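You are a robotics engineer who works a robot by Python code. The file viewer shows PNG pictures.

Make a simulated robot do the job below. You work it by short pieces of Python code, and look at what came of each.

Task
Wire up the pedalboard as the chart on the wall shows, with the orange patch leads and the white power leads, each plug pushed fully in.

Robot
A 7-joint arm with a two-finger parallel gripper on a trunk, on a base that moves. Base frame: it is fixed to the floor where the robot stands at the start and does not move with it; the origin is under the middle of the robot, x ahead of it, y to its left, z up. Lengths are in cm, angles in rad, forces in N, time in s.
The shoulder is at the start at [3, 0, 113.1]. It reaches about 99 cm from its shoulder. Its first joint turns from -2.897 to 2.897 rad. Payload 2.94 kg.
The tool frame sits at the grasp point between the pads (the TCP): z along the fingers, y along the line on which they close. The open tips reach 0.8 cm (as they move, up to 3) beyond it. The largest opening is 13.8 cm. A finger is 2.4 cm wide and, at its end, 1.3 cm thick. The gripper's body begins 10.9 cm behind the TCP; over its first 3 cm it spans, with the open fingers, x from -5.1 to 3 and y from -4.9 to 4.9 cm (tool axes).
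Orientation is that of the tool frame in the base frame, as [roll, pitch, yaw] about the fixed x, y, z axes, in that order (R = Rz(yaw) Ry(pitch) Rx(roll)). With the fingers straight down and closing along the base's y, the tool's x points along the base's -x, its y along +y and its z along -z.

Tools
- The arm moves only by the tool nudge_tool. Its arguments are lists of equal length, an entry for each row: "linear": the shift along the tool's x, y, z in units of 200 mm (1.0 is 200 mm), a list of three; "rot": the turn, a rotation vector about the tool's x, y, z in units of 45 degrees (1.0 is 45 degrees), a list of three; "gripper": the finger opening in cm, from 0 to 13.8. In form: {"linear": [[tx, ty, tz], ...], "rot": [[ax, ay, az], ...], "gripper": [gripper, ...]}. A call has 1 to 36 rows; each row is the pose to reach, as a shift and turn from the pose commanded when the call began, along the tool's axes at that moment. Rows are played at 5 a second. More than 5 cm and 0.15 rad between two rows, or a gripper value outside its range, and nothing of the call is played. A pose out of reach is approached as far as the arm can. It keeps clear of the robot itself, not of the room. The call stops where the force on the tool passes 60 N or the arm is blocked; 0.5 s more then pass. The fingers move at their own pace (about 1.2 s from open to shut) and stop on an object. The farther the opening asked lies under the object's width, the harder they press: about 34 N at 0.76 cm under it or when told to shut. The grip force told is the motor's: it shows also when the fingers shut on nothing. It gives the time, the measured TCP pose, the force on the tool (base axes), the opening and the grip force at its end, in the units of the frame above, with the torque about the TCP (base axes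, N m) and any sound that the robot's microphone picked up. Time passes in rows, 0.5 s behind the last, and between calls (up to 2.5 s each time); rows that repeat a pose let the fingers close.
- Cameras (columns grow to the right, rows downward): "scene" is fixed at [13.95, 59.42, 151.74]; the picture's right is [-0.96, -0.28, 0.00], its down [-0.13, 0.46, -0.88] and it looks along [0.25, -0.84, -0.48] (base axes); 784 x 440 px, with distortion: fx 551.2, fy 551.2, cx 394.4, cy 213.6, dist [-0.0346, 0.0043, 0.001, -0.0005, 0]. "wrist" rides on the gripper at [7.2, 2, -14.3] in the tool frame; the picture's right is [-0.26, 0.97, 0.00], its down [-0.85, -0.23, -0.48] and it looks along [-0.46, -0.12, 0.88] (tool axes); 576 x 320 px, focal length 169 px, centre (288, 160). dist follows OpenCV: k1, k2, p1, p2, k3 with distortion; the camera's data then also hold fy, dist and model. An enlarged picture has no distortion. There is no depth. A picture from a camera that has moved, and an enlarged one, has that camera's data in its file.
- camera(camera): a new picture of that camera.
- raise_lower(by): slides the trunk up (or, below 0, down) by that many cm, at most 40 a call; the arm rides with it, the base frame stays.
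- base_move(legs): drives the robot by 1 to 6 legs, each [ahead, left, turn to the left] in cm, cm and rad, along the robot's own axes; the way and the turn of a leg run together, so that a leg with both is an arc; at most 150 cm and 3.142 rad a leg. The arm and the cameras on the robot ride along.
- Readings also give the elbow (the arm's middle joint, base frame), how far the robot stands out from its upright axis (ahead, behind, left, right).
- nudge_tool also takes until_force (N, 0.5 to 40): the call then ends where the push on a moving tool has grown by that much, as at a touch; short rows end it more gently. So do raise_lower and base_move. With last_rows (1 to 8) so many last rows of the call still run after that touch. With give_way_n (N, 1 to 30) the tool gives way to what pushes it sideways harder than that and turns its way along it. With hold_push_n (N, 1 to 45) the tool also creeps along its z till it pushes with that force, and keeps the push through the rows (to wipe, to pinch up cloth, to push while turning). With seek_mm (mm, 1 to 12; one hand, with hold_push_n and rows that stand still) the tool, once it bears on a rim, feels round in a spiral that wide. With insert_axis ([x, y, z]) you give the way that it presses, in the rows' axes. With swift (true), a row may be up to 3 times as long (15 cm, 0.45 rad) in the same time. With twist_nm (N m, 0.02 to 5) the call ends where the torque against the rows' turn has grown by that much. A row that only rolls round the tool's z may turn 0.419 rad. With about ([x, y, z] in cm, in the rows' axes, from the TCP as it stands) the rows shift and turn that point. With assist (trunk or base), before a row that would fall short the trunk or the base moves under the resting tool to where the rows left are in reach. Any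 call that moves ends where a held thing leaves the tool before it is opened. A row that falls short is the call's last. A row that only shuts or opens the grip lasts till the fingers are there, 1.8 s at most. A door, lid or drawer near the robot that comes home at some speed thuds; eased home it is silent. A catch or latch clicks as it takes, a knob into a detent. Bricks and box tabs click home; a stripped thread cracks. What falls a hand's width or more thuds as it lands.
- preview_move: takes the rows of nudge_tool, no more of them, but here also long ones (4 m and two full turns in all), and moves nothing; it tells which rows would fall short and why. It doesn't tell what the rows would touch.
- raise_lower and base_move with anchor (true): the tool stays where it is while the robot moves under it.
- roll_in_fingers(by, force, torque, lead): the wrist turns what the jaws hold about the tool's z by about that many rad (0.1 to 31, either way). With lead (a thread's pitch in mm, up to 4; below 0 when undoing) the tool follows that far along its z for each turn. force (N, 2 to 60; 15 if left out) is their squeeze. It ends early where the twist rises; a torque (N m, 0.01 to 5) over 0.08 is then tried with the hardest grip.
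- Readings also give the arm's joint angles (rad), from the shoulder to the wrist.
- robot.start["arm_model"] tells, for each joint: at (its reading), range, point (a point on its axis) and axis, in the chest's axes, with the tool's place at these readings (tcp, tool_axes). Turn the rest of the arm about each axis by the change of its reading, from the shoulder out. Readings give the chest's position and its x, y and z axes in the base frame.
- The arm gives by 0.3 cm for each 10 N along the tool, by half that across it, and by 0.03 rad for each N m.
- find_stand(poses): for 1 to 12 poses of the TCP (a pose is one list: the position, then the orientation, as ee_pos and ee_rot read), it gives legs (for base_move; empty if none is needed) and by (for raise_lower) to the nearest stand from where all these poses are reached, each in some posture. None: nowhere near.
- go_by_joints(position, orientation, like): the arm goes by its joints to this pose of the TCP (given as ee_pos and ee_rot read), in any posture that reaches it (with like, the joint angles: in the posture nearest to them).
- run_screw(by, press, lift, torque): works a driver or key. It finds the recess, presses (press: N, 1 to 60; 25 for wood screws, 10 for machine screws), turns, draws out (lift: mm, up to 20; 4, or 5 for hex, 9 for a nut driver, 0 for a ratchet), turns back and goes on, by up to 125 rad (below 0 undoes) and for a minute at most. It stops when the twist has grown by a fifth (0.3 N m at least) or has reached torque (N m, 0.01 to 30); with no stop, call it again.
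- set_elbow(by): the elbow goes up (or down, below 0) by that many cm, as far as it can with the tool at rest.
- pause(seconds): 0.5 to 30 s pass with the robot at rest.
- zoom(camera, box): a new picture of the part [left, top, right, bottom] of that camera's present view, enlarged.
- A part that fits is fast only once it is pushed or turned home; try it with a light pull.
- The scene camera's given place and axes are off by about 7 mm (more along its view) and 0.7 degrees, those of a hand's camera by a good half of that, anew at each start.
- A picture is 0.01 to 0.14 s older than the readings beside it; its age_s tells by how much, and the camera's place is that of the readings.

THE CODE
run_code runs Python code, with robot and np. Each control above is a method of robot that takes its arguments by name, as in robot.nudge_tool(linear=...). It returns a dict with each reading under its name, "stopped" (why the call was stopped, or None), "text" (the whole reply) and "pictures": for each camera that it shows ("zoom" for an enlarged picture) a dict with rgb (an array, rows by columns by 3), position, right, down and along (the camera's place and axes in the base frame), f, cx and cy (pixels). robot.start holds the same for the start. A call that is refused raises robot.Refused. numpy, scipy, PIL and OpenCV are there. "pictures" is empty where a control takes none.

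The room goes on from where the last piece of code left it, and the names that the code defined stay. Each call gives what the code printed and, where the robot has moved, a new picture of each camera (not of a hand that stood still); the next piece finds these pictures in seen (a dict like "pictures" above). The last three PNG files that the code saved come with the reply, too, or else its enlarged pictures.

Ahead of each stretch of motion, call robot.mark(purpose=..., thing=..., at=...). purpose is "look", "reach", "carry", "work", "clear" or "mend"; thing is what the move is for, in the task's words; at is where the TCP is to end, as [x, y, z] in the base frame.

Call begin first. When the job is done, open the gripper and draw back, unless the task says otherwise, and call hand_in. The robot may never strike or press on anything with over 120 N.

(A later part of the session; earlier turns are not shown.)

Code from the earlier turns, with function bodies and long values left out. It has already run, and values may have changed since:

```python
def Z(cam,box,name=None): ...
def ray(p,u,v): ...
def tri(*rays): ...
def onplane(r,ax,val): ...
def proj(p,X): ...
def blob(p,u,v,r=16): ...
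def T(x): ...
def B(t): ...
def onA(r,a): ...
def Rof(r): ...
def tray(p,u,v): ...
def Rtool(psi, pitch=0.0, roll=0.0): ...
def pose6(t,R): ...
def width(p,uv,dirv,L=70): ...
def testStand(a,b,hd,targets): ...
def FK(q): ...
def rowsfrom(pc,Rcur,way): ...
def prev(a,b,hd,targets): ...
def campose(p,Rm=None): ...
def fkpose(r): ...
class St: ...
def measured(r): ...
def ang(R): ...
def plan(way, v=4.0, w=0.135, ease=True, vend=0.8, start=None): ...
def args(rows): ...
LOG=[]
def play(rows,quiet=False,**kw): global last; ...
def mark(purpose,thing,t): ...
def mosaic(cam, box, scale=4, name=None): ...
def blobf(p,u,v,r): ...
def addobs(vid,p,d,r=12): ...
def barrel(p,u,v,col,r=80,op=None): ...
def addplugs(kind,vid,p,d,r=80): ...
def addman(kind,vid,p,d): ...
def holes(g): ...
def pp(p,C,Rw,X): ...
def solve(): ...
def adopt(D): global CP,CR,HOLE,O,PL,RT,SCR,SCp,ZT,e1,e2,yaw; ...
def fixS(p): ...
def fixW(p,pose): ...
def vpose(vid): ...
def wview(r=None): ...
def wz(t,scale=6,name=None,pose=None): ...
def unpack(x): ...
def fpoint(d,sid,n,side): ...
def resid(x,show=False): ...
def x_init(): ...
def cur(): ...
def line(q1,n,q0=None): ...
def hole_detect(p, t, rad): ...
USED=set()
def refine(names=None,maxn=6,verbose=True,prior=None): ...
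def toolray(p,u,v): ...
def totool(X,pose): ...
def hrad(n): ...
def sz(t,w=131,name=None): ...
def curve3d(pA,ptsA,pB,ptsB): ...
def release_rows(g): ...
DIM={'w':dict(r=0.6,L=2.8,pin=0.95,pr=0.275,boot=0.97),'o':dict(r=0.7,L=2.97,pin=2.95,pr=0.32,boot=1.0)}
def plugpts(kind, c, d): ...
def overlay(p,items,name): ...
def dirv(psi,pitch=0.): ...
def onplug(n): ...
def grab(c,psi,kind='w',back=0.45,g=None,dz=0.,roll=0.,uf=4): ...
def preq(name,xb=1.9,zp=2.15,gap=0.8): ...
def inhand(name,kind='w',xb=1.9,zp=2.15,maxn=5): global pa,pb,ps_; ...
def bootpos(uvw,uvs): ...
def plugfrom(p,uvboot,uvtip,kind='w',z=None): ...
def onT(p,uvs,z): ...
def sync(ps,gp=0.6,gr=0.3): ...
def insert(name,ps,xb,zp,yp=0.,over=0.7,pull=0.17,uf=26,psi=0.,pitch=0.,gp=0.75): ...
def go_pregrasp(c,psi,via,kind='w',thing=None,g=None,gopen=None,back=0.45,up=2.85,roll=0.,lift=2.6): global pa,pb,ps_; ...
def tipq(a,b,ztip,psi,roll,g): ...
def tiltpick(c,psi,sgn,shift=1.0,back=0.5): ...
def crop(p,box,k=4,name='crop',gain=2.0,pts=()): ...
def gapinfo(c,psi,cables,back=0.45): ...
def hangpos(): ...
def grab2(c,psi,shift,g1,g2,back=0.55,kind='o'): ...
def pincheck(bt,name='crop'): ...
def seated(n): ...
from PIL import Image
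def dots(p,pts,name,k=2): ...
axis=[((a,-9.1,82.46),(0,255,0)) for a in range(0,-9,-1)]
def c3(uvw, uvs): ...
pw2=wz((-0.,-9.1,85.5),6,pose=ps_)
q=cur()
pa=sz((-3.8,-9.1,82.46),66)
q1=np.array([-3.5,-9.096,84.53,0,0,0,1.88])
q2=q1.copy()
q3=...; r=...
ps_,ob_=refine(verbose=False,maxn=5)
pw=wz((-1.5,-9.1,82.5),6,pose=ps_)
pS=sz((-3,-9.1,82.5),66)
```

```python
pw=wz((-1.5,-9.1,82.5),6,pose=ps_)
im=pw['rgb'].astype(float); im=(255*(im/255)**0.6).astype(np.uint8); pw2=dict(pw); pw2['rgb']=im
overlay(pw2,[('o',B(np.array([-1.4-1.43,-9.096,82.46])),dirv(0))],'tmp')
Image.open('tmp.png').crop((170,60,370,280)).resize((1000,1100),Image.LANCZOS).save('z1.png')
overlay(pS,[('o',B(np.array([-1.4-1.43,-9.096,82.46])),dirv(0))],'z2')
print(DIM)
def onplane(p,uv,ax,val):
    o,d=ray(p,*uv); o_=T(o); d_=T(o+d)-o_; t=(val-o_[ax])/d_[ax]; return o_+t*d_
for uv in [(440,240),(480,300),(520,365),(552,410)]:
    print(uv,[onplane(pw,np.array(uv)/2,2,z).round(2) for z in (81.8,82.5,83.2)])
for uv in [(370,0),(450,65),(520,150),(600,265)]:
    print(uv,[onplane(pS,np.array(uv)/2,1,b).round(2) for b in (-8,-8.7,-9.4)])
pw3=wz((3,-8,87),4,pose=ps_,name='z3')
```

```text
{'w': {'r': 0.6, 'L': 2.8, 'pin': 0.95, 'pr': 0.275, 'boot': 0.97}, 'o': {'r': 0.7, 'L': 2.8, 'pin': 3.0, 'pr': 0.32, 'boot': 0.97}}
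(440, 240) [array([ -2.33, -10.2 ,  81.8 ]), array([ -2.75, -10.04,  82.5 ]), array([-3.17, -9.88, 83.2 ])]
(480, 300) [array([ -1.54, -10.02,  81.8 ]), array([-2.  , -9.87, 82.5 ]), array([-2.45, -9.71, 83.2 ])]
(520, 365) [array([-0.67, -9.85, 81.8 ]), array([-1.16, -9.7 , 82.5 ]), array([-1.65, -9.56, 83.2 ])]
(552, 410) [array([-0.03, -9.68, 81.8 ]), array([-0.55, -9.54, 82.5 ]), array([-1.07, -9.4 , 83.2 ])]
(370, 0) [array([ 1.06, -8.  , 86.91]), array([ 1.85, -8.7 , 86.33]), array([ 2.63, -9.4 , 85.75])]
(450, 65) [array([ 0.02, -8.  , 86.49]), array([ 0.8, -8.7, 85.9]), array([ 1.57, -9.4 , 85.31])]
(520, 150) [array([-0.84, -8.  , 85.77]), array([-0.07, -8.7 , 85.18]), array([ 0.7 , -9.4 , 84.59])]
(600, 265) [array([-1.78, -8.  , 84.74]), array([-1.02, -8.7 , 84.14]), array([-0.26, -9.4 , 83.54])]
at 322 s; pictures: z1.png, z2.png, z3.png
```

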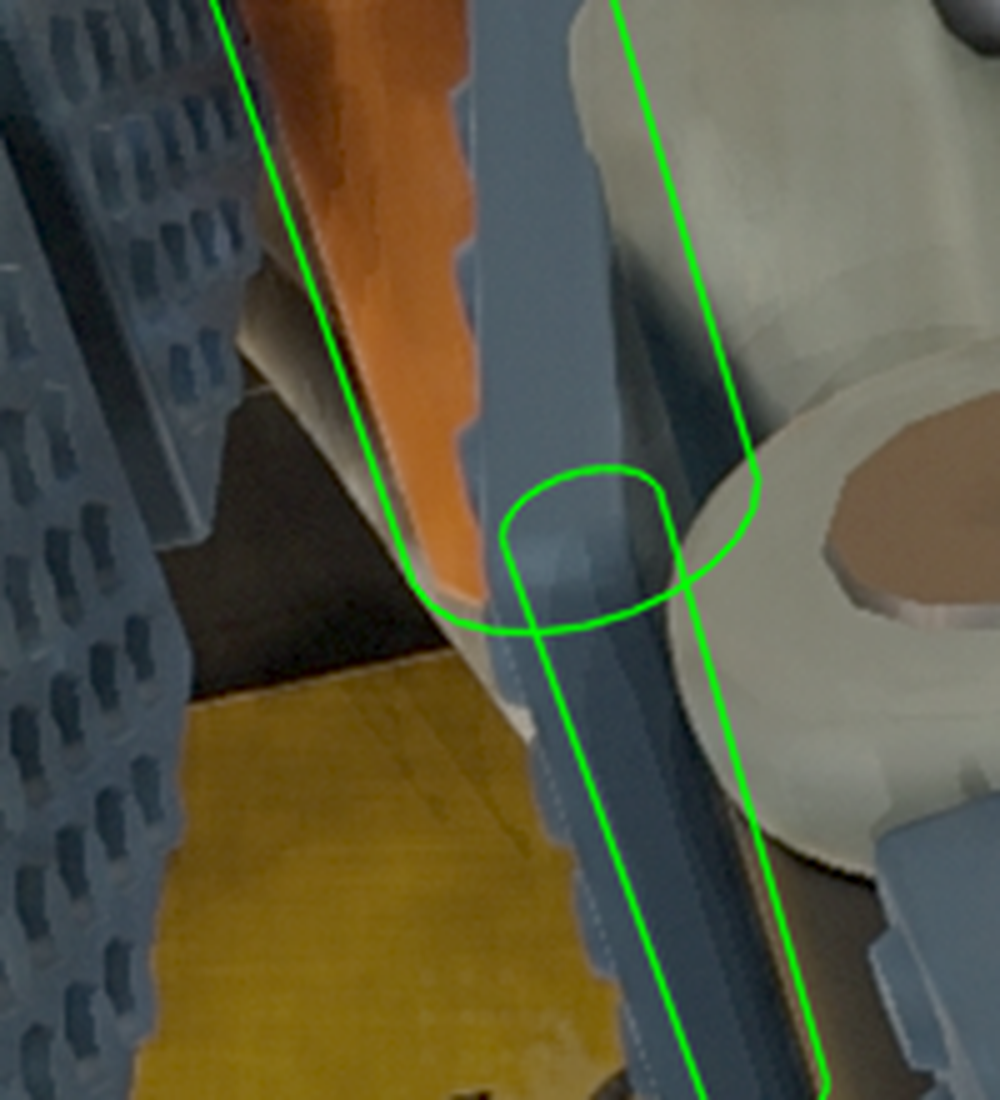

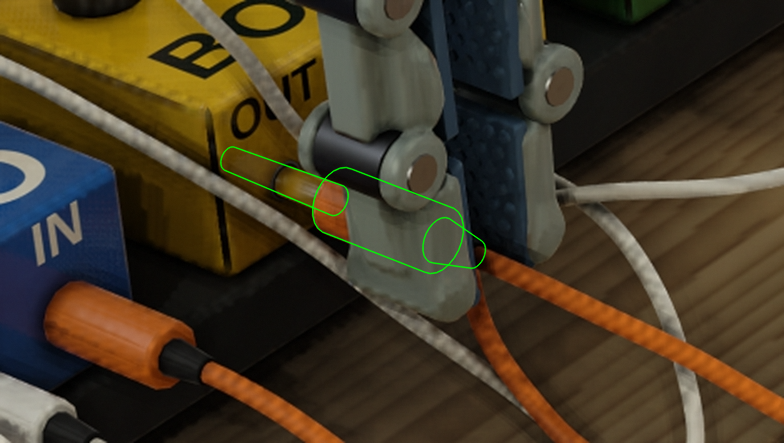

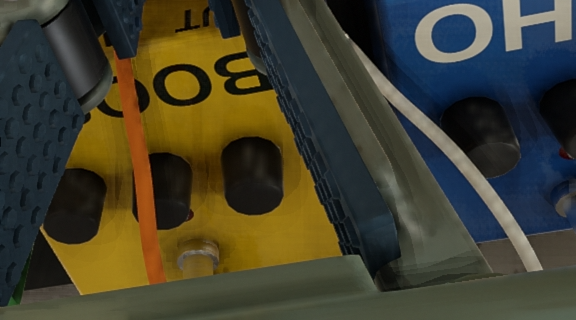

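```python
sync(ps_,0.6)
mark('mend','white 9V5 lead hanging in front of the orange plug',[-3.6,-9.1,86.9])
q=cur(); q[0]=-4.72; q[6]=1.9
r=play([q],quiet=True)
way=[(-4.75,-9.1,85.9,0,0,0,2.0),(-4.2,-9.1,86.9,0,0,0,2.0),(-3.6,-9.1,87.0,0,0,0,2.0)]
r=play(plan(way,v=1.0,ease=False),until_force=6)
ps_,ob_=refine(verbose=False,maxn=5)
pw=wz((-1.5,-9.1,82.5),6,pose=ps_); dots(pw,axis[:1],'z1')
pS=sz((-3,-9.1,83.5),66); dots(pS,axis[:1],'z2')
```

```text
t 324.9 n 4 stop None | cmd [-3.6 -9.1 87.   0.   0.   0. ] meas [-3.638 -9.346 86.94 ] [ 0.002  0.002 -0.001] | F [ 0.185 -0.256  0.8  ] M [-0.013 -0.025  0.05 ] grip 1.97 0.2
    ["joints allow a turn about the tool's z of: [4.014, -3.491]"]
refined [-3.647 -9.202 87.052] [0.002 0.002 0.   ] shift [-0.009  0.144  0.112] n 1 res 0.2 sd [0.053 0.067 0.08 ]
at 325 s; pictures: scene, wrist, z1.png, z2.png
```

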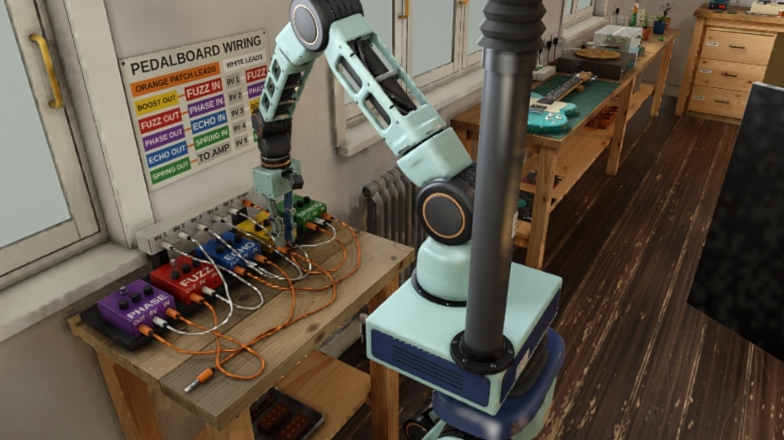

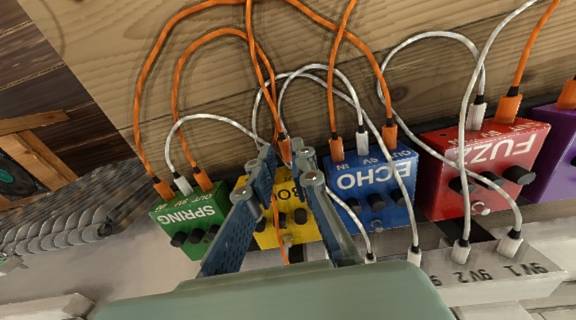

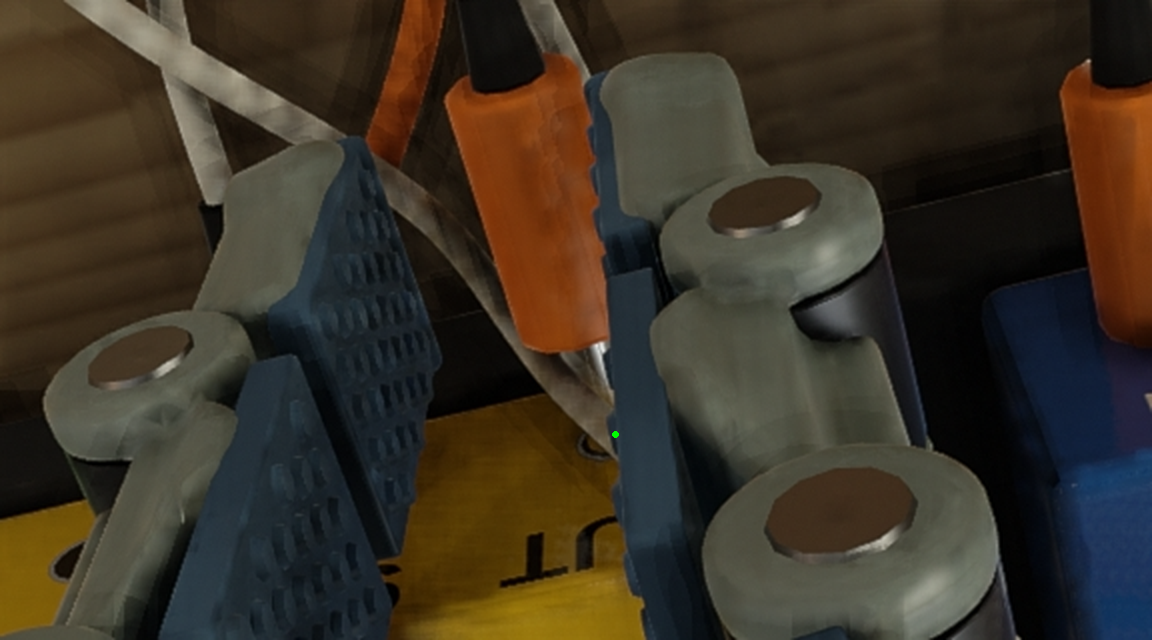

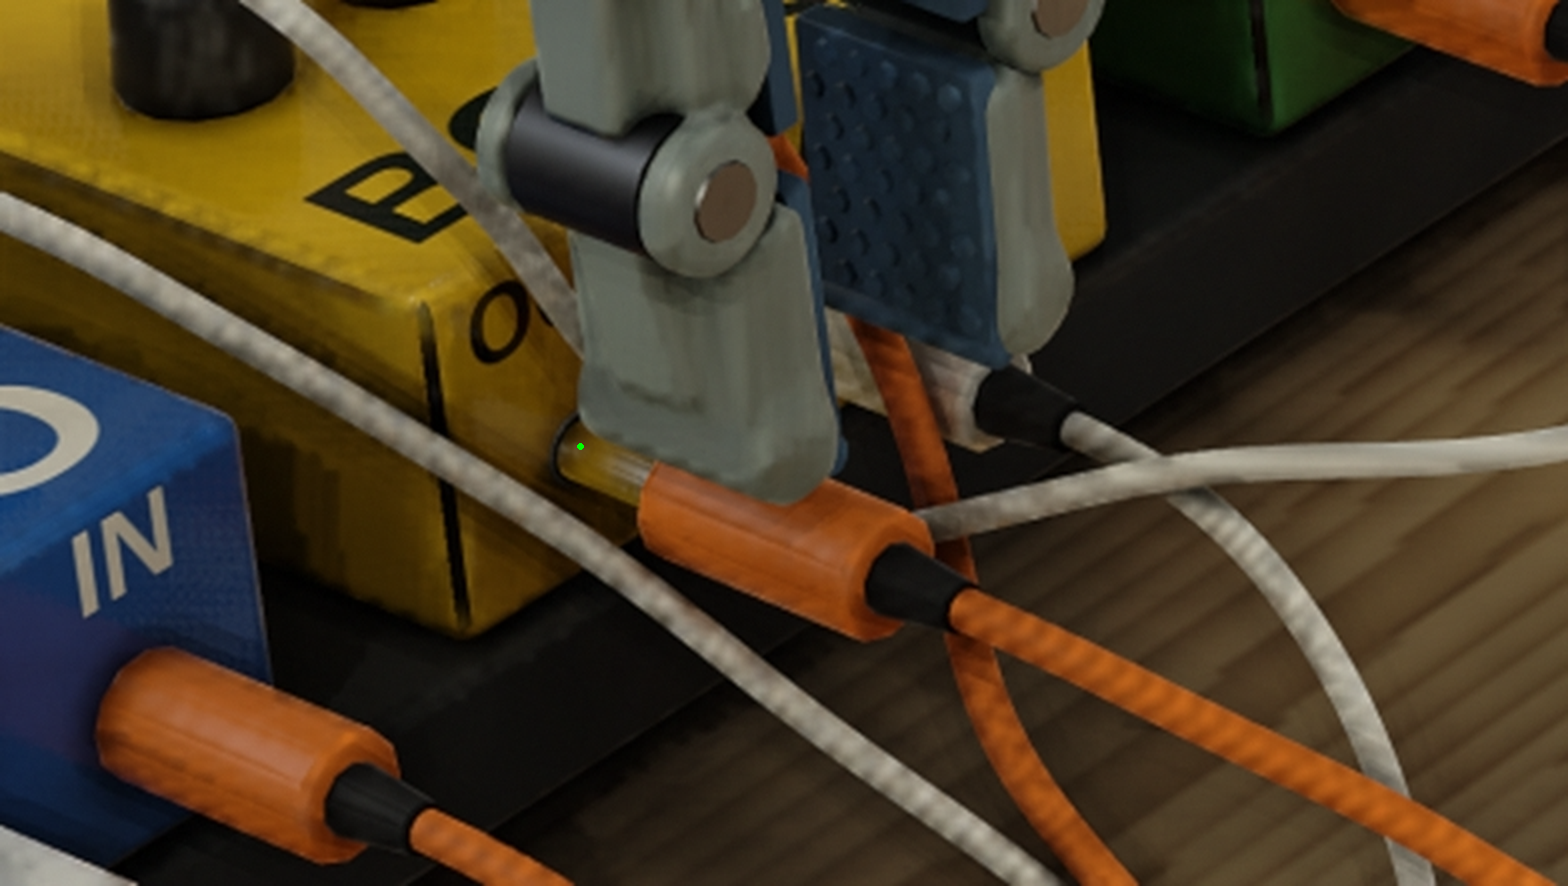

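```python
c3([(612,440),(590,415),(560,385),(530,350)],[(400,135),(480,210),(540,285),(580,340),(620,400),(660,455)])
for uv in [(612,440),(590,415),(560,385),(530,350)]:
    print(uv,[onplane(pw,np.array(uv)/2,2,z).round(2) for z in (82.5,83.2,84)])
for uv in [(270,10),(400,135),(480,210),(540,285),(580,340)]:
    print(uv,[onplane(pS,np.array(uv)/2,1,b).round(2) for b in (-7.8,-8.2,-8.6,-9)])
print('top edge',onplane(pS,np.array((440,300))/2,0,0.).round(2),onplane(pS,np.array((1090,10))/2,0,0.).round(2))
print('lead at 9V5 side', wz((6,-7.5,88),4,pose=ps_,name='z3') is None)
```

```text
[-0.589 -9.005 83.522] 0.0
[-0.639 -9.223 83.011] 0.0
[-0.701 -9.528 82.372] 0.013
[-0.957 -9.604 82.347] 0.261
(612, 440) [array([ 0.03, -9.15, 82.5 ]), array([-0.39, -9.05, 83.2 ]), array([-0.88, -8.94, 84.  ])]
(590, 415) [array([-0.34, -9.3 , 82.5 ]), array([-0.75, -9.19, 83.2 ]), array([-1.22, -9.08, 84.  ])]
(560, 385) [array([-0.79, -9.51, 82.5 ]), array([-1.18, -9.4 , 83.2 ]), array([-1.63, -9.27, 84.  ])]
(530, 350) [array([-1.28, -9.71, 82.5 ]), array([-1.66, -9.59, 83.2 ]), array([-2.09, -9.45, 84.  ])]
(270, 10) [array([ 2.27, -7.8 , 87.51]), array([ 2.73, -8.2 , 87.17]), array([ 3.19, -8.6 , 86.84]), array([ 3.64, -9.  , 86.51])]
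(400, 135) [array([ 0.62, -7.8 , 86.58]), array([ 1.07, -8.2 , 86.24]), array([ 1.51, -8.6 , 85.91]), array([ 1.96, -9.  , 85.57])]
(480, 210) [array([-0.4 , -7.8 , 86.03]), array([ 0.04, -8.2 , 85.69]), array([ 0.48, -8.6 , 85.36]), array([ 0.93, -9.  , 85.02])]
(540, 285) [array([-1.13, -7.8 , 85.4 ]), array([-0.69, -8.2 , 85.05]), array([-0.25, -8.6 , 84.71]), array([ 0.19, -9.  , 84.37])]
(580, 340) [array([-1.61, -7.8 , 84.91]), array([-1.17, -8.2 , 84.57]), array([-0.73, -8.6 , 84.22]), array([-0.3 , -9.  , 83.88])]
top edge [ 0.   -7.49 85.01] [  0.   -16.94  83.86]
lead at 9V5 side False
at 325 s; pictures: z3.png
```

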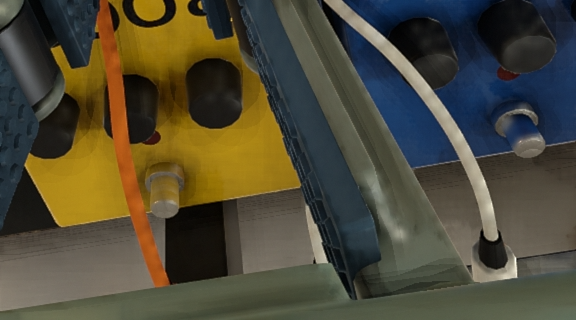

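```python
sync(ps_,0.6)
mark('mend','white 9V5 lead hanging in front of the orange plug',[-0.6,-8.9,91.0])
way=[(-2.2,-8.55,88.2,0,0,0,1.8),(-0.3,-8.22,88.08,0,0,0,1.5)]
r=play(plan(way,v=1.0,ease=False),until_force=4)
if r['stopped'] is None:
    q=cur(); q[6]=0.08; r=play([q])
    pS=sz((-2,-9.1,85.5),66,'z1')
    if r['grip_width']>0.12:
        way=[(-0.5,-8.5,89.6,0,0,0,0.08),(-0.6,-8.9,91.1,0,0,0,0.08)]
        r=play(plan(way,v=0.8,ease=False),until_force=3)
pS=sz((-2,-9.1,85.5),80); dots(pS,axis[:1],'z2')
pw=wz((-2.5,-9.1,83.5),6); dots(pw,axis[:1],'z3')
```

```text
t 327.0 n 4 stop None | cmd [-0.3  -8.22 88.08  0.    0.    0.  ] meas [-0.423 -8.167 87.93 ] [ 0.001 -0.003  0.005] | F [-0.24   0.763  1.2  ] M [ 0.019  0.006 -0.01 ] grip 1.47 0.2
    ["joints allow a turn about the tool's z of: [3.84, -3.491]"]
t 327.7 n 1 stop None | cmd [-0.3  -8.22 88.08 -0.   -0.    0.  ] meas [-0.306 -8.141 87.93 ] [ 0.001 -0.003  0.004] | F [-0.147 -1.199  0.   ] M [-0.041 -0.002  0.02 ] grip 0.12 33.9
    ['mean force: [-0.34, 0.06, -0.07]', "joints allow a turn about the tool's z of: [3.84, -3.491]"]
at 328 s; pictures: scene, wrist, z1.png, z2.png, z3.png
```

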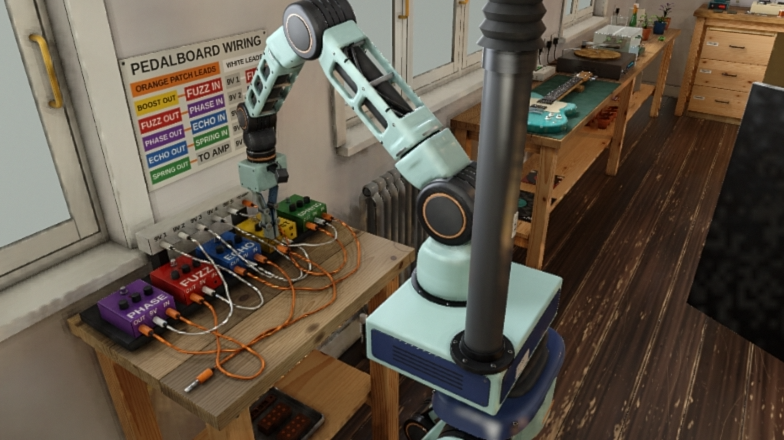

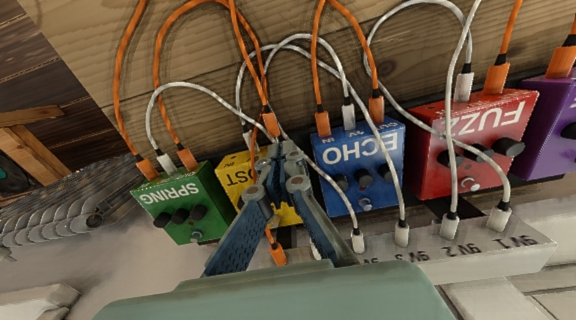

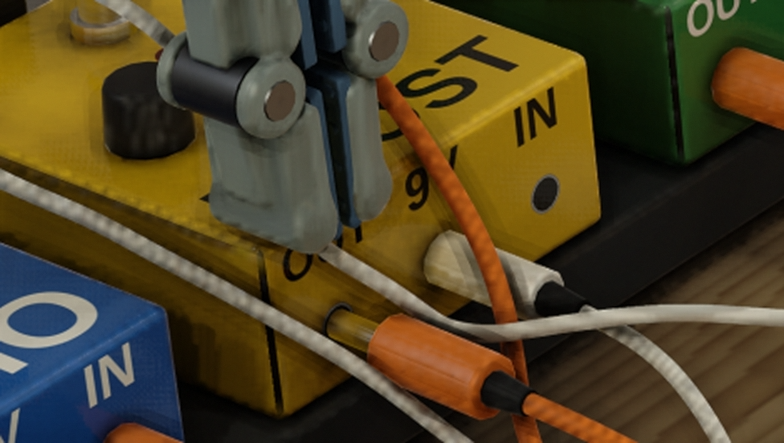

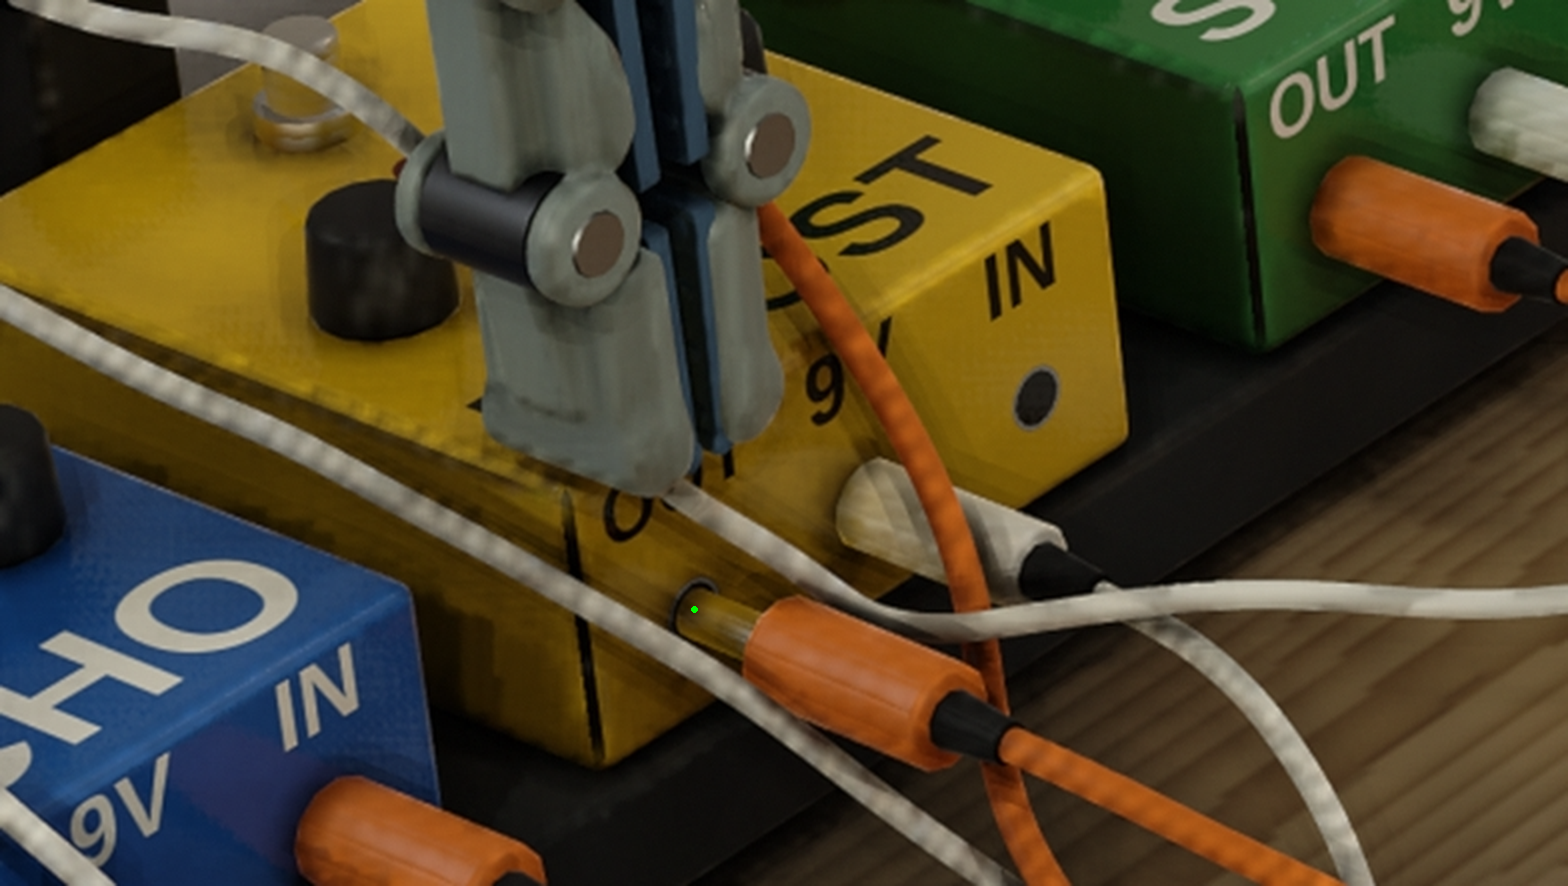

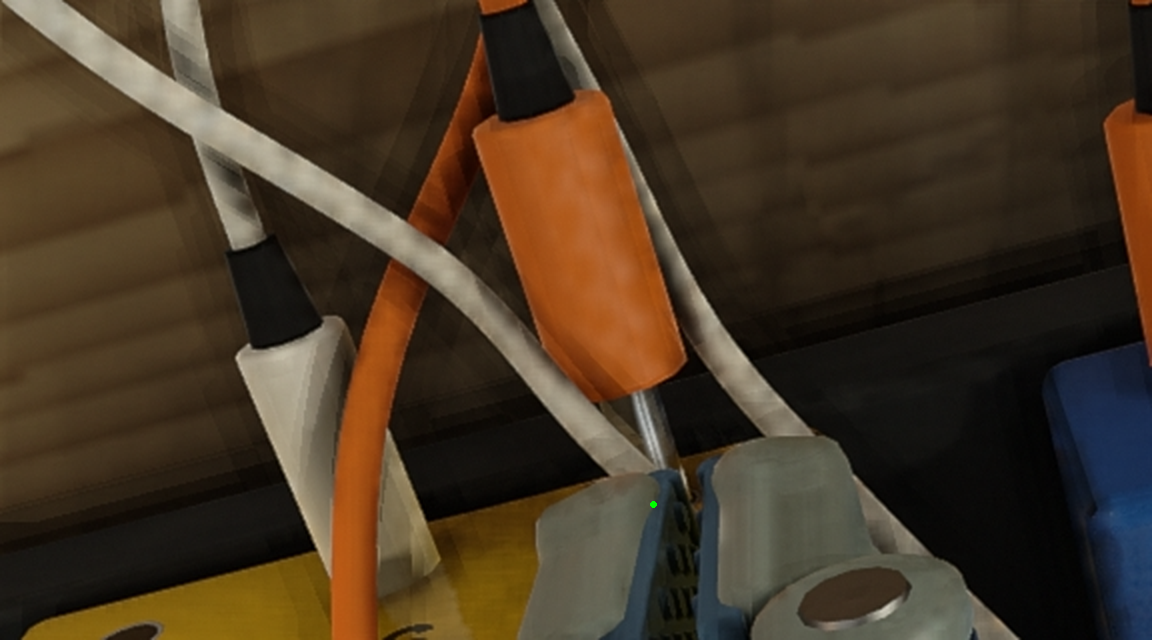

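```python
ps_,ob_=refine(verbose=False,maxn=5)
pw=wz((-2.5,-9.1,83.5),6,pose=ps_)
c3([(630,465),(585,420),(530,360),(480,303),(420,252),(330,197),(210,125),(100,60),(20,5)],[(670,490),(760,545),(840,590),(900,620),(970,627),(1060,612),(1150,600),(1300,596),(1450,600),(1560,602)])
print('AMP'); c3([(355,600),(360,440),(385,320),(440,205),(475,110)],[(790,240),(880,380),(940,490),(970,590),(990,700),(1010,820),(1040,880)])
Xb,e=tri(ray(pw,505/2,8/2),ray(pS,1012/2,742/2)); print('boot',T(Xb),e)
```

```text
refined [-0.358 -8.235 87.954] [ 0.001 -0.003  0.003] shift [-0.052 -0.094  0.024] n 1 res 0.2 sd [0.038 0.043 0.08 ]
[-1.119 -8.889 84.079] 0.0
[-1.51  -9.257 83.617] 0.003
[-2.068 -9.698 83.074] 0.003
[ -2.641 -10.074  82.678] 0.006
[ -3.267 -10.502  82.577] 0.004
[ -4.048 -11.138  82.7  ] 0.006
[ -5.014 -11.964  82.797] 0.007
[ -5.834 -12.75   82.716] 0.0
[ -6.489 -13.286  82.664] 0.003
AMP
[ -0.89  -11.591  85.143] 0.001
[ -2.073 -11.281  84.175] 0.001
[ -2.897 -10.881  83.305] 0.0
[-4.06  -9.733 84.391] 0.0
[-4.737 -9.192 84.217] 0.0
boot [-5.27  -9.014 82.366] [0.05265696234679058, 0.05265696234680465]
at 328 s; pictures: 745_zoom.png, 746_zoom.png, 747_zoom.png
```

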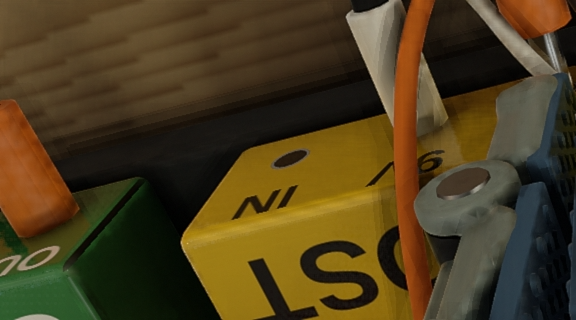

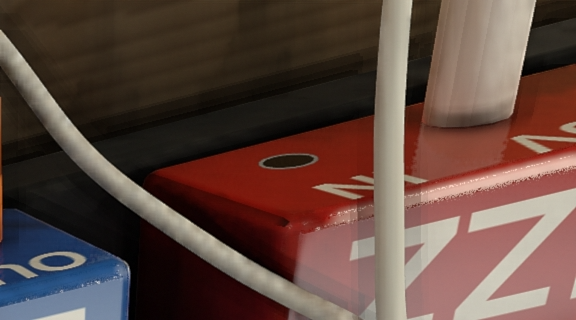

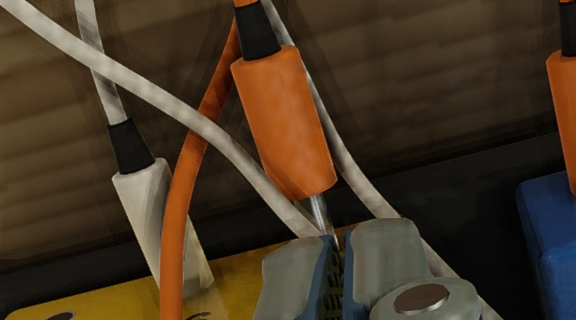

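```python
mark('mend','white 9V5 lead onto the top of the orange plug',[-4.2,-9.0,88.2])
r=play(plan([(-0.55,-8.2,89.0,0,0,0,0.08),(-0.9,-8.15,89.9,0,0,0,0.08)],v=0.8,ease=False),until_force=3)
pS=sz((-2,-9.1,85.5),80,'z1')
q=cur(); q[6]=1.8; r=play([q],quiet=True)
r=play(plan([(-2.6,-8.6,89.6,0,0,0,2.1),(-4.3,-9.0,88.2,0,0,0,2.1)],v=1.4,ease=False),until_force=4)
ps_,ob_=refine(verbose=False,maxn=5)
pS=sz((-3,-9.1,84.5),80); dots(pS,axis[:1],'z2')
pw=wz((-3.5,-9.1,83.),6,pose=ps_); dots(pw,axis[:1],'z3')
```

```text
t 328.9 n 3 stop None | cmd [-0.9  -8.15 89.9   0.    0.    0.  ] meas [-0.995 -8.284 89.92 ] [ 0.001 -0.003  0.004] | F [-0.447 -0.245 -0.5  ] M [-0.026 -0.019  0.01 ] grip 0.12 34.3
    ["joints allow a turn about the tool's z of: [3.84, -3.491]"]
t 331.6 n 3 stop None | cmd [-4.3 -9.  88.2  0.   0.   0. ] meas [-4.507 -9.116 88.26 ] [ 0.001 -0.006  0.003] | F [ 0.025 -0.412 -0.6  ] M [-0.003  0.01   0.02 ] grip 2.02 0.1
    ["joints allow a turn about the tool's z of: [4.014, -3.665]"]
refined [-4.505 -9.101 88.273] [ 0.001 -0.006  0.003] shift [0.002 0.015 0.013] n 1 res 0.0 sd [0.05  0.056 0.068]
at 332 s; pictures: scene, wrist, z1.png, z2.png, z3.png
```

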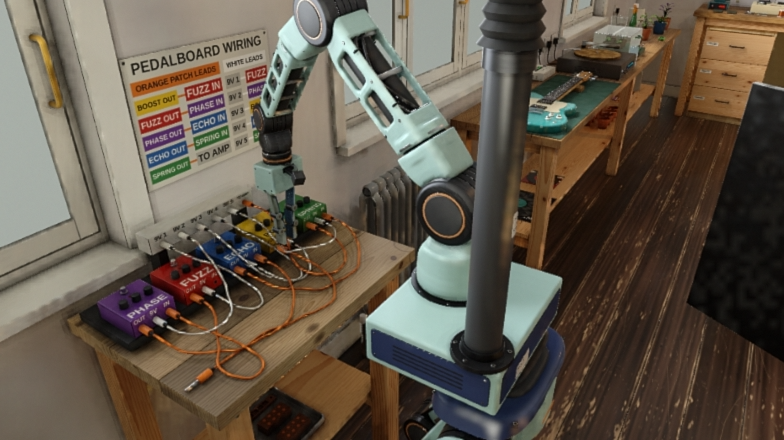

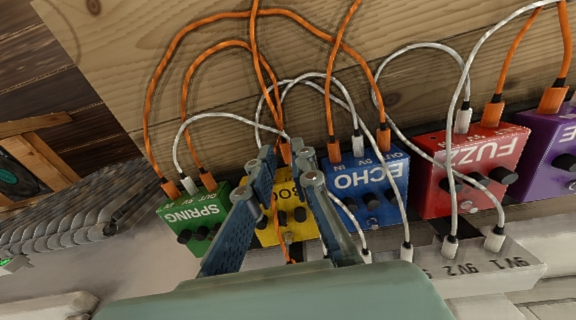

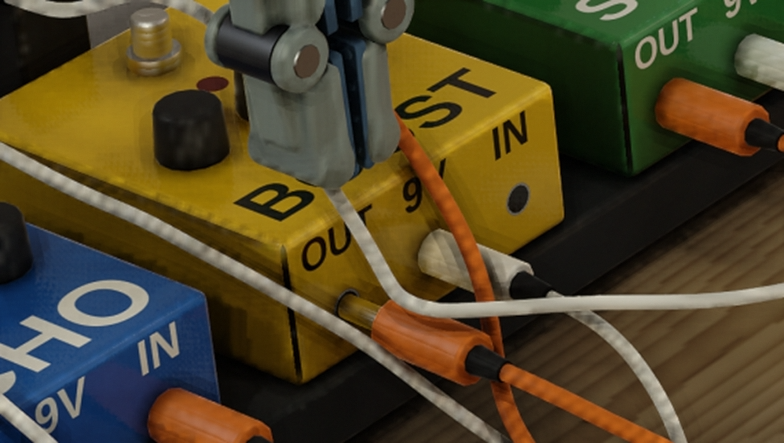

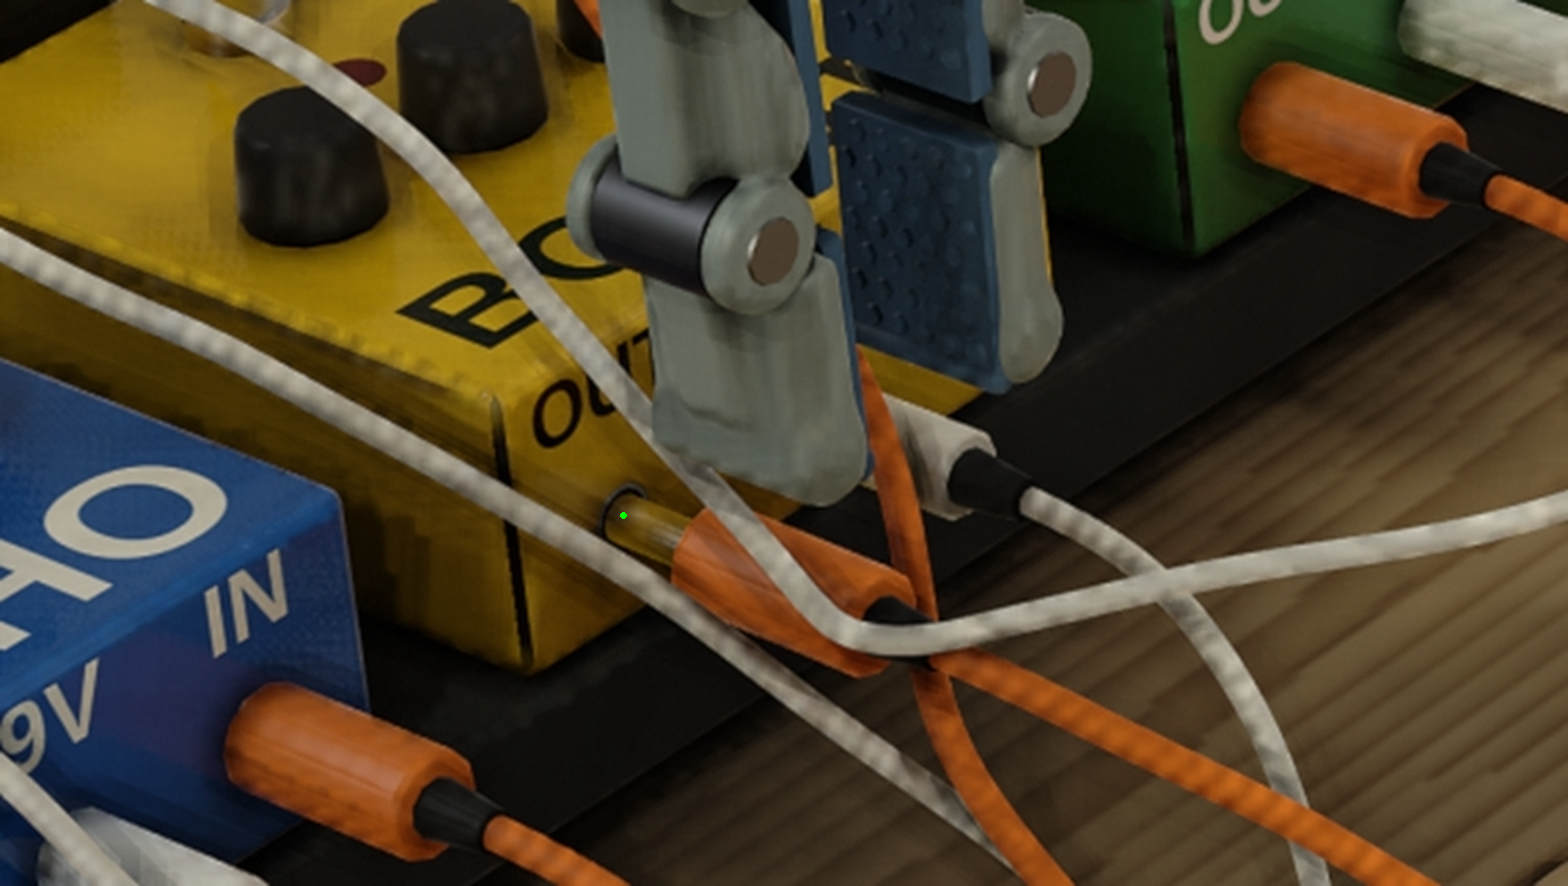

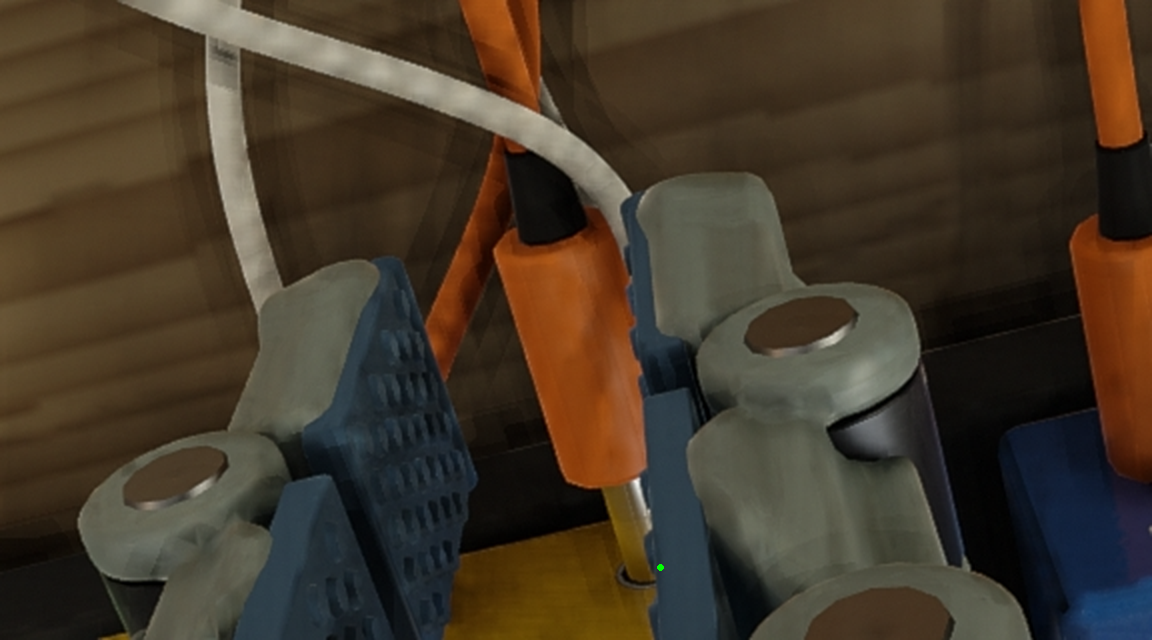

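```python
c3([(625,230),(600,185),(560,148),(500,115),(420,85),(320,55),(225,25)],[(640,420),(720,500),(790,580),(840,628),(890,640),(960,630),(1060,607),(1170,583),(1300,560)])
for uv in [(440,170),(520,275),(640,420),(720,500),(790,580),(840,628)]:
    print(uv,[onplane(pS,np.array(uv)/2,1,b).round(2) for b in (-7.4,-7.8,-8.2)])
pw=wz((-3.,-8,84.),6,pose=ps_)
dots(pw,[((-1.5,-7.8,85),(255,0,0)),((-3,-7.9,84),(255,0,0)),((-4.3,-8.1,83.3),(255,0,0))],'z3')
```

```text
[-4.254 -8.392 82.663] 0.0
[-4.783 -8.519 82.601] 0.004
[-5.311 -8.809 82.664] 0.004
[-5.834 -9.289 82.748] 0.004
[-6.378 -9.974 82.821] 0.004
[ -6.928 -10.843  82.814] 0.005
[ -7.46  -11.664  82.787] 0.006
(440, 170) [array([ 0.58, -7.4 , 88.02]), array([ 1.03, -7.8 , 87.69]), array([ 1.48, -8.2 , 87.36])]
(520, 275) [array([-0.58, -7.4 , 86.92]), array([-0.14, -7.8 , 86.59]), array([ 0.3 , -8.2 , 86.25])]
(640, 420) [array([-2.35, -7.4 , 85.46]), array([-1.91, -7.8 , 85.12]), array([-1.48, -8.2 , 84.78])]
(720, 500) [array([-3.56, -7.4 , 84.74]), array([-3.13, -7.8 , 84.39]), array([-2.7 , -8.2 , 84.04])]
(790, 580) [array([-4.59, -7.4 , 83.96]), array([-4.17, -7.8 , 83.61]), array([-3.74, -8.2 , 83.26])]
(840, 628) [array([-5.35, -7.4 , 83.54]), array([-4.93, -7.8 , 83.18]), array([-4.51, -8.2 , 82.83])]
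at 332 s; pictures: z3.png
```

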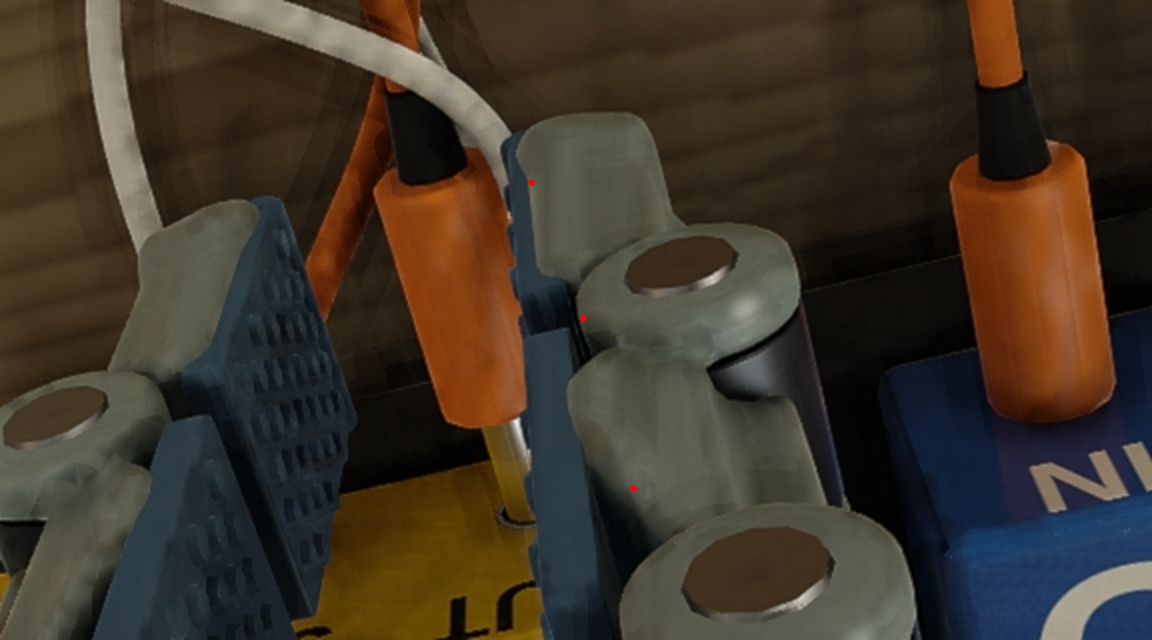

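```python
sync(ps_,0.6)
mark('mend','orange plug half in BOOST OUT',[-3.7,-9.1,84.8])
r=play(plan([(-3.8,-8.7,87.2,0,0,0,2.8),(-3.7,-8.7,85.6,0,0,0,2.8),(-3.7,-8.72,84.15,0,0,0,2.8)],v=0.9,ease=False),until_force=5)
if r['stopped'] is None:
    rows=[np.array(x,float) for x in [(-3.7,-8.88,84.15,0,0,0,2.4),(-3.7,-9.02,84.25,0,0,0,2.0),(-3.7,-9.08,84.55,0,0,0,1.65),(-3.7,-9.1,84.8,0,0,0,1.3),(-3.7,-9.1,84.8,0,0,0,0)]]
    r=play(rows)
ps_,ob_=refine(verbose=False,maxn=5)
pS=sz((-3,-9.1,83.5),66); dots(pS,axis[:1],'z2')
pw=wz((-2.5,-9.1,83.),6,pose=ps_); dots(pw,axis[:1],'z3')
```

```text
t 333.7 n 5 stop None | cmd [-3.7  -8.72 84.15  0.    0.    0.  ] meas [-3.579 -8.698 84.09 ] [ 0.003 -0.006  0.001] | F [0.289 2.082 1.6  ] M [-0.019 -0.006  0.05 ] grip 2.77 0.0
    ["joints allow a turn about the tool's z of: [4.014, -3.665]"]
t 335.1 n 5 stop None | cmd [-3.7 -9.1 84.8  0.   0.   0. ] meas [-3.66  -9.143 84.52 ] [-0.001 -0.005  0.002] | F [-2.919 -2.385 -2.5  ] M [-0.056  0.077 -0.02 ] grip 1.42 32.9
    ["joints allow a turn about the tool's z of: [4.014, -3.491]"]
refined [-3.69  -9.059 84.574] [-0.001 -0.005  0.002] shift [-0.031  0.084  0.054] n 1 res 0.1 sd [0.051 0.063 0.066]
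at 335 s; pictures: scene, wrist, z2.png, z3.png
```

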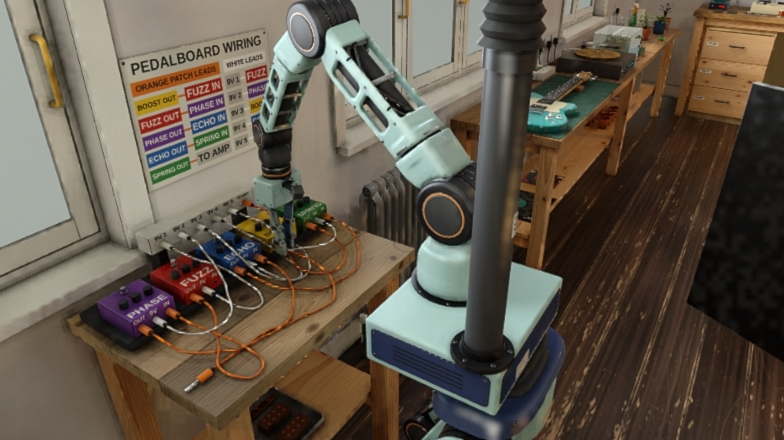

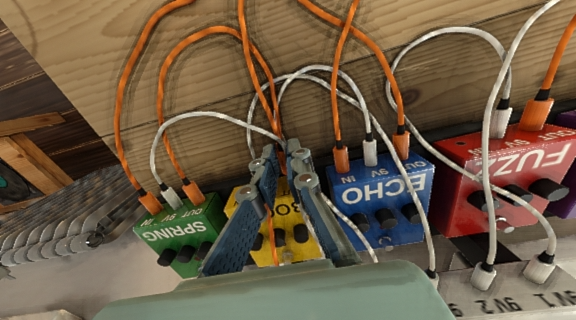

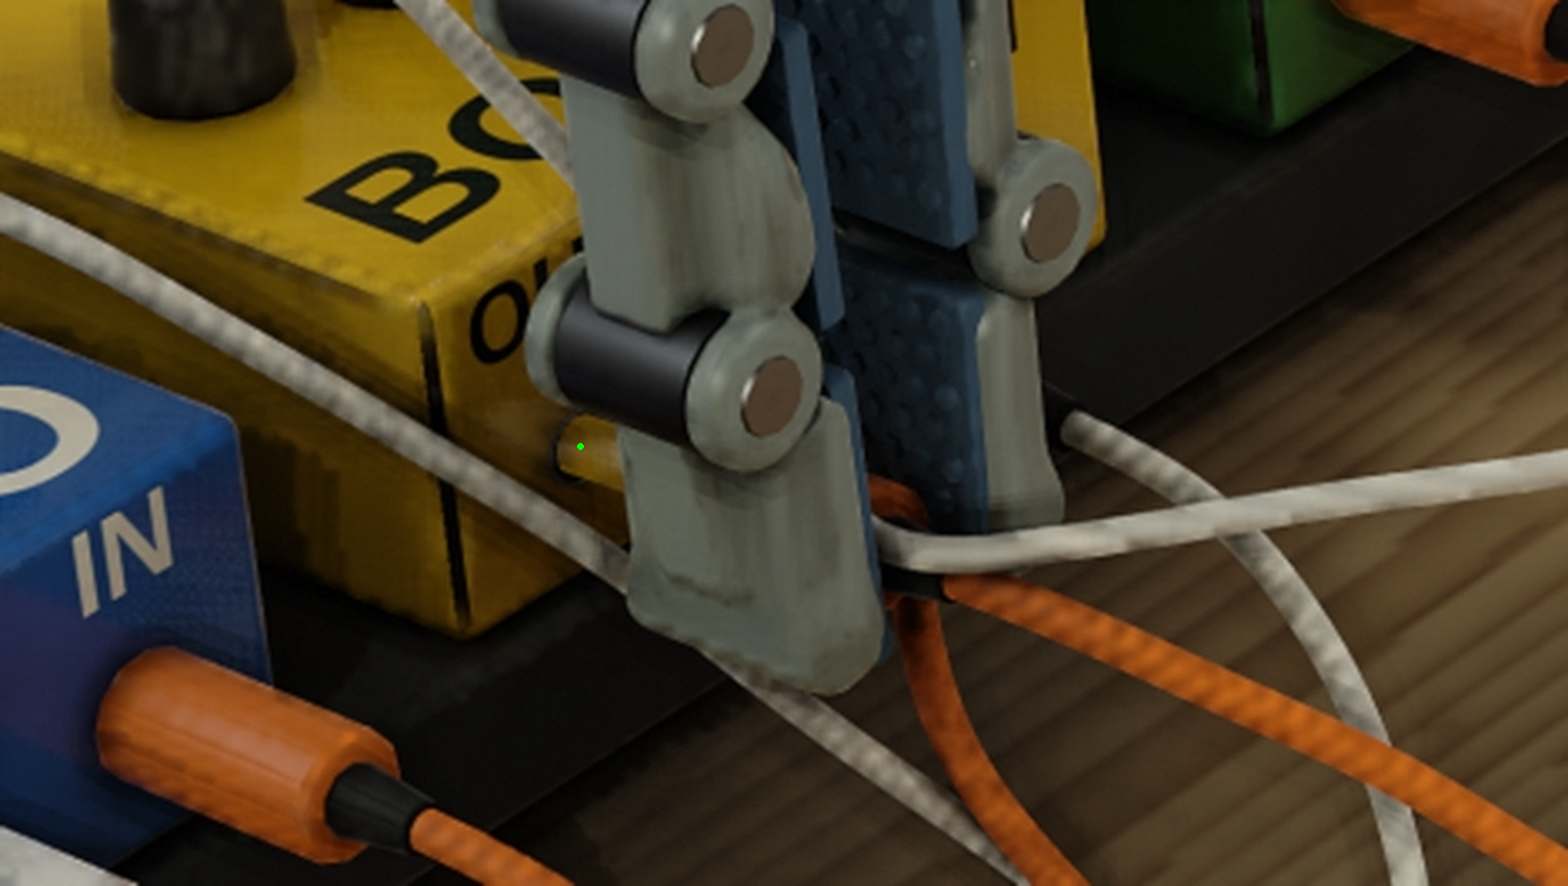

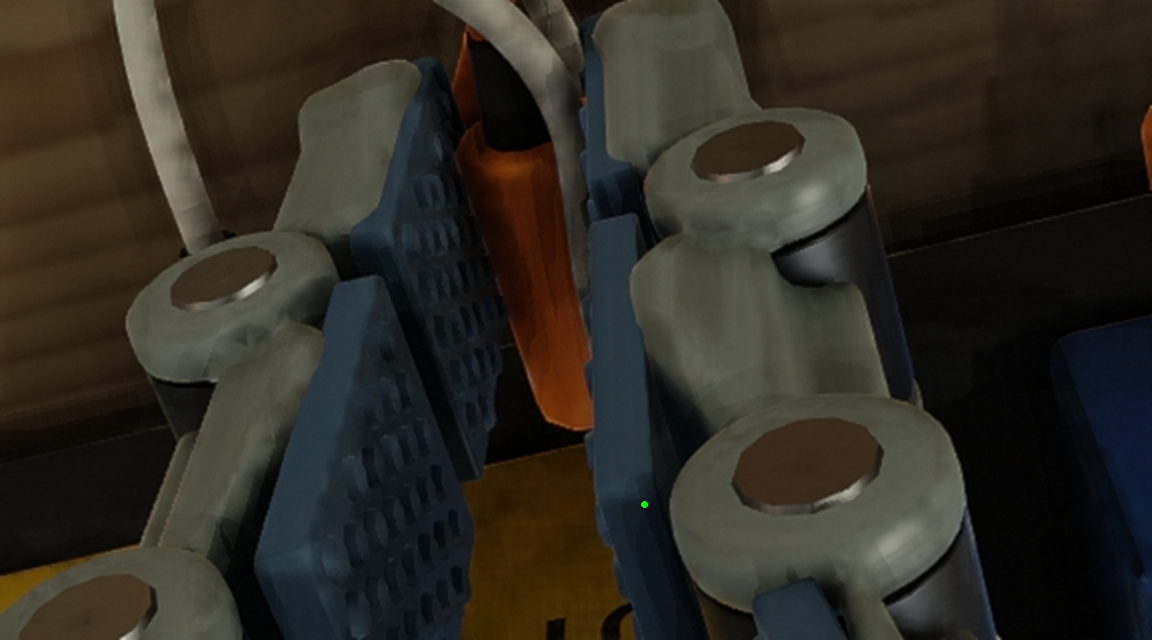

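```python
mark('work','orange plug into BOOST OUT',[-2.2,-9.1,84.6])
a1=-2.19
rows=[np.array([x,-9.1,84.65,0,0,0,0.]) for x in [-3.3,-2.9,-2.5,-2.15,-1.8,-1.5,-1.5,-1.5,-1.95,-2.42,-2.42,-2.42]]
r=play(rows,until_force=26)
if 'snap' in r['text']: USED.add('BOOST OUT')
ps_,ob_=refine(verbose=False,maxn=5)
pw=wz((-1.5,-9.1,82.5),6,pose=ps_); dots(pw,axis[:4],'z1')
pa=sz((-3.8,-9.1,82.46),66); overlay(pa,[seated('BOOST OUT')],'pa')
p1=sz((-15,12,79),220,'z3')
```

```text
t 337.7 n 12 stop None | cmd [-2.42 -9.1  84.65  0.    0.    0.  ] meas [-2.077 -9.044 84.4  ] [-0.001 -0.009  0.   ] | F [ 2.075 -2.597 -5.5  ] M [-0.057  0.181 -0.1  ] grip 1.36 32.8
    ['mean force: [0.34, -2.98, -5.76]', "joints allow a turn about the tool's z of: [4.014, -3.491]", 'heard: snap']
refined [-2.134 -9.118 84.408] [-0.001 -0.009  0.   ] shift [-0.057 -0.074  0.008] n 1 res 0.1 sd [0.046 0.042 0.073]
at 338 s; pictures: scene, wrist, z1.png, pa.png, z3.png
```

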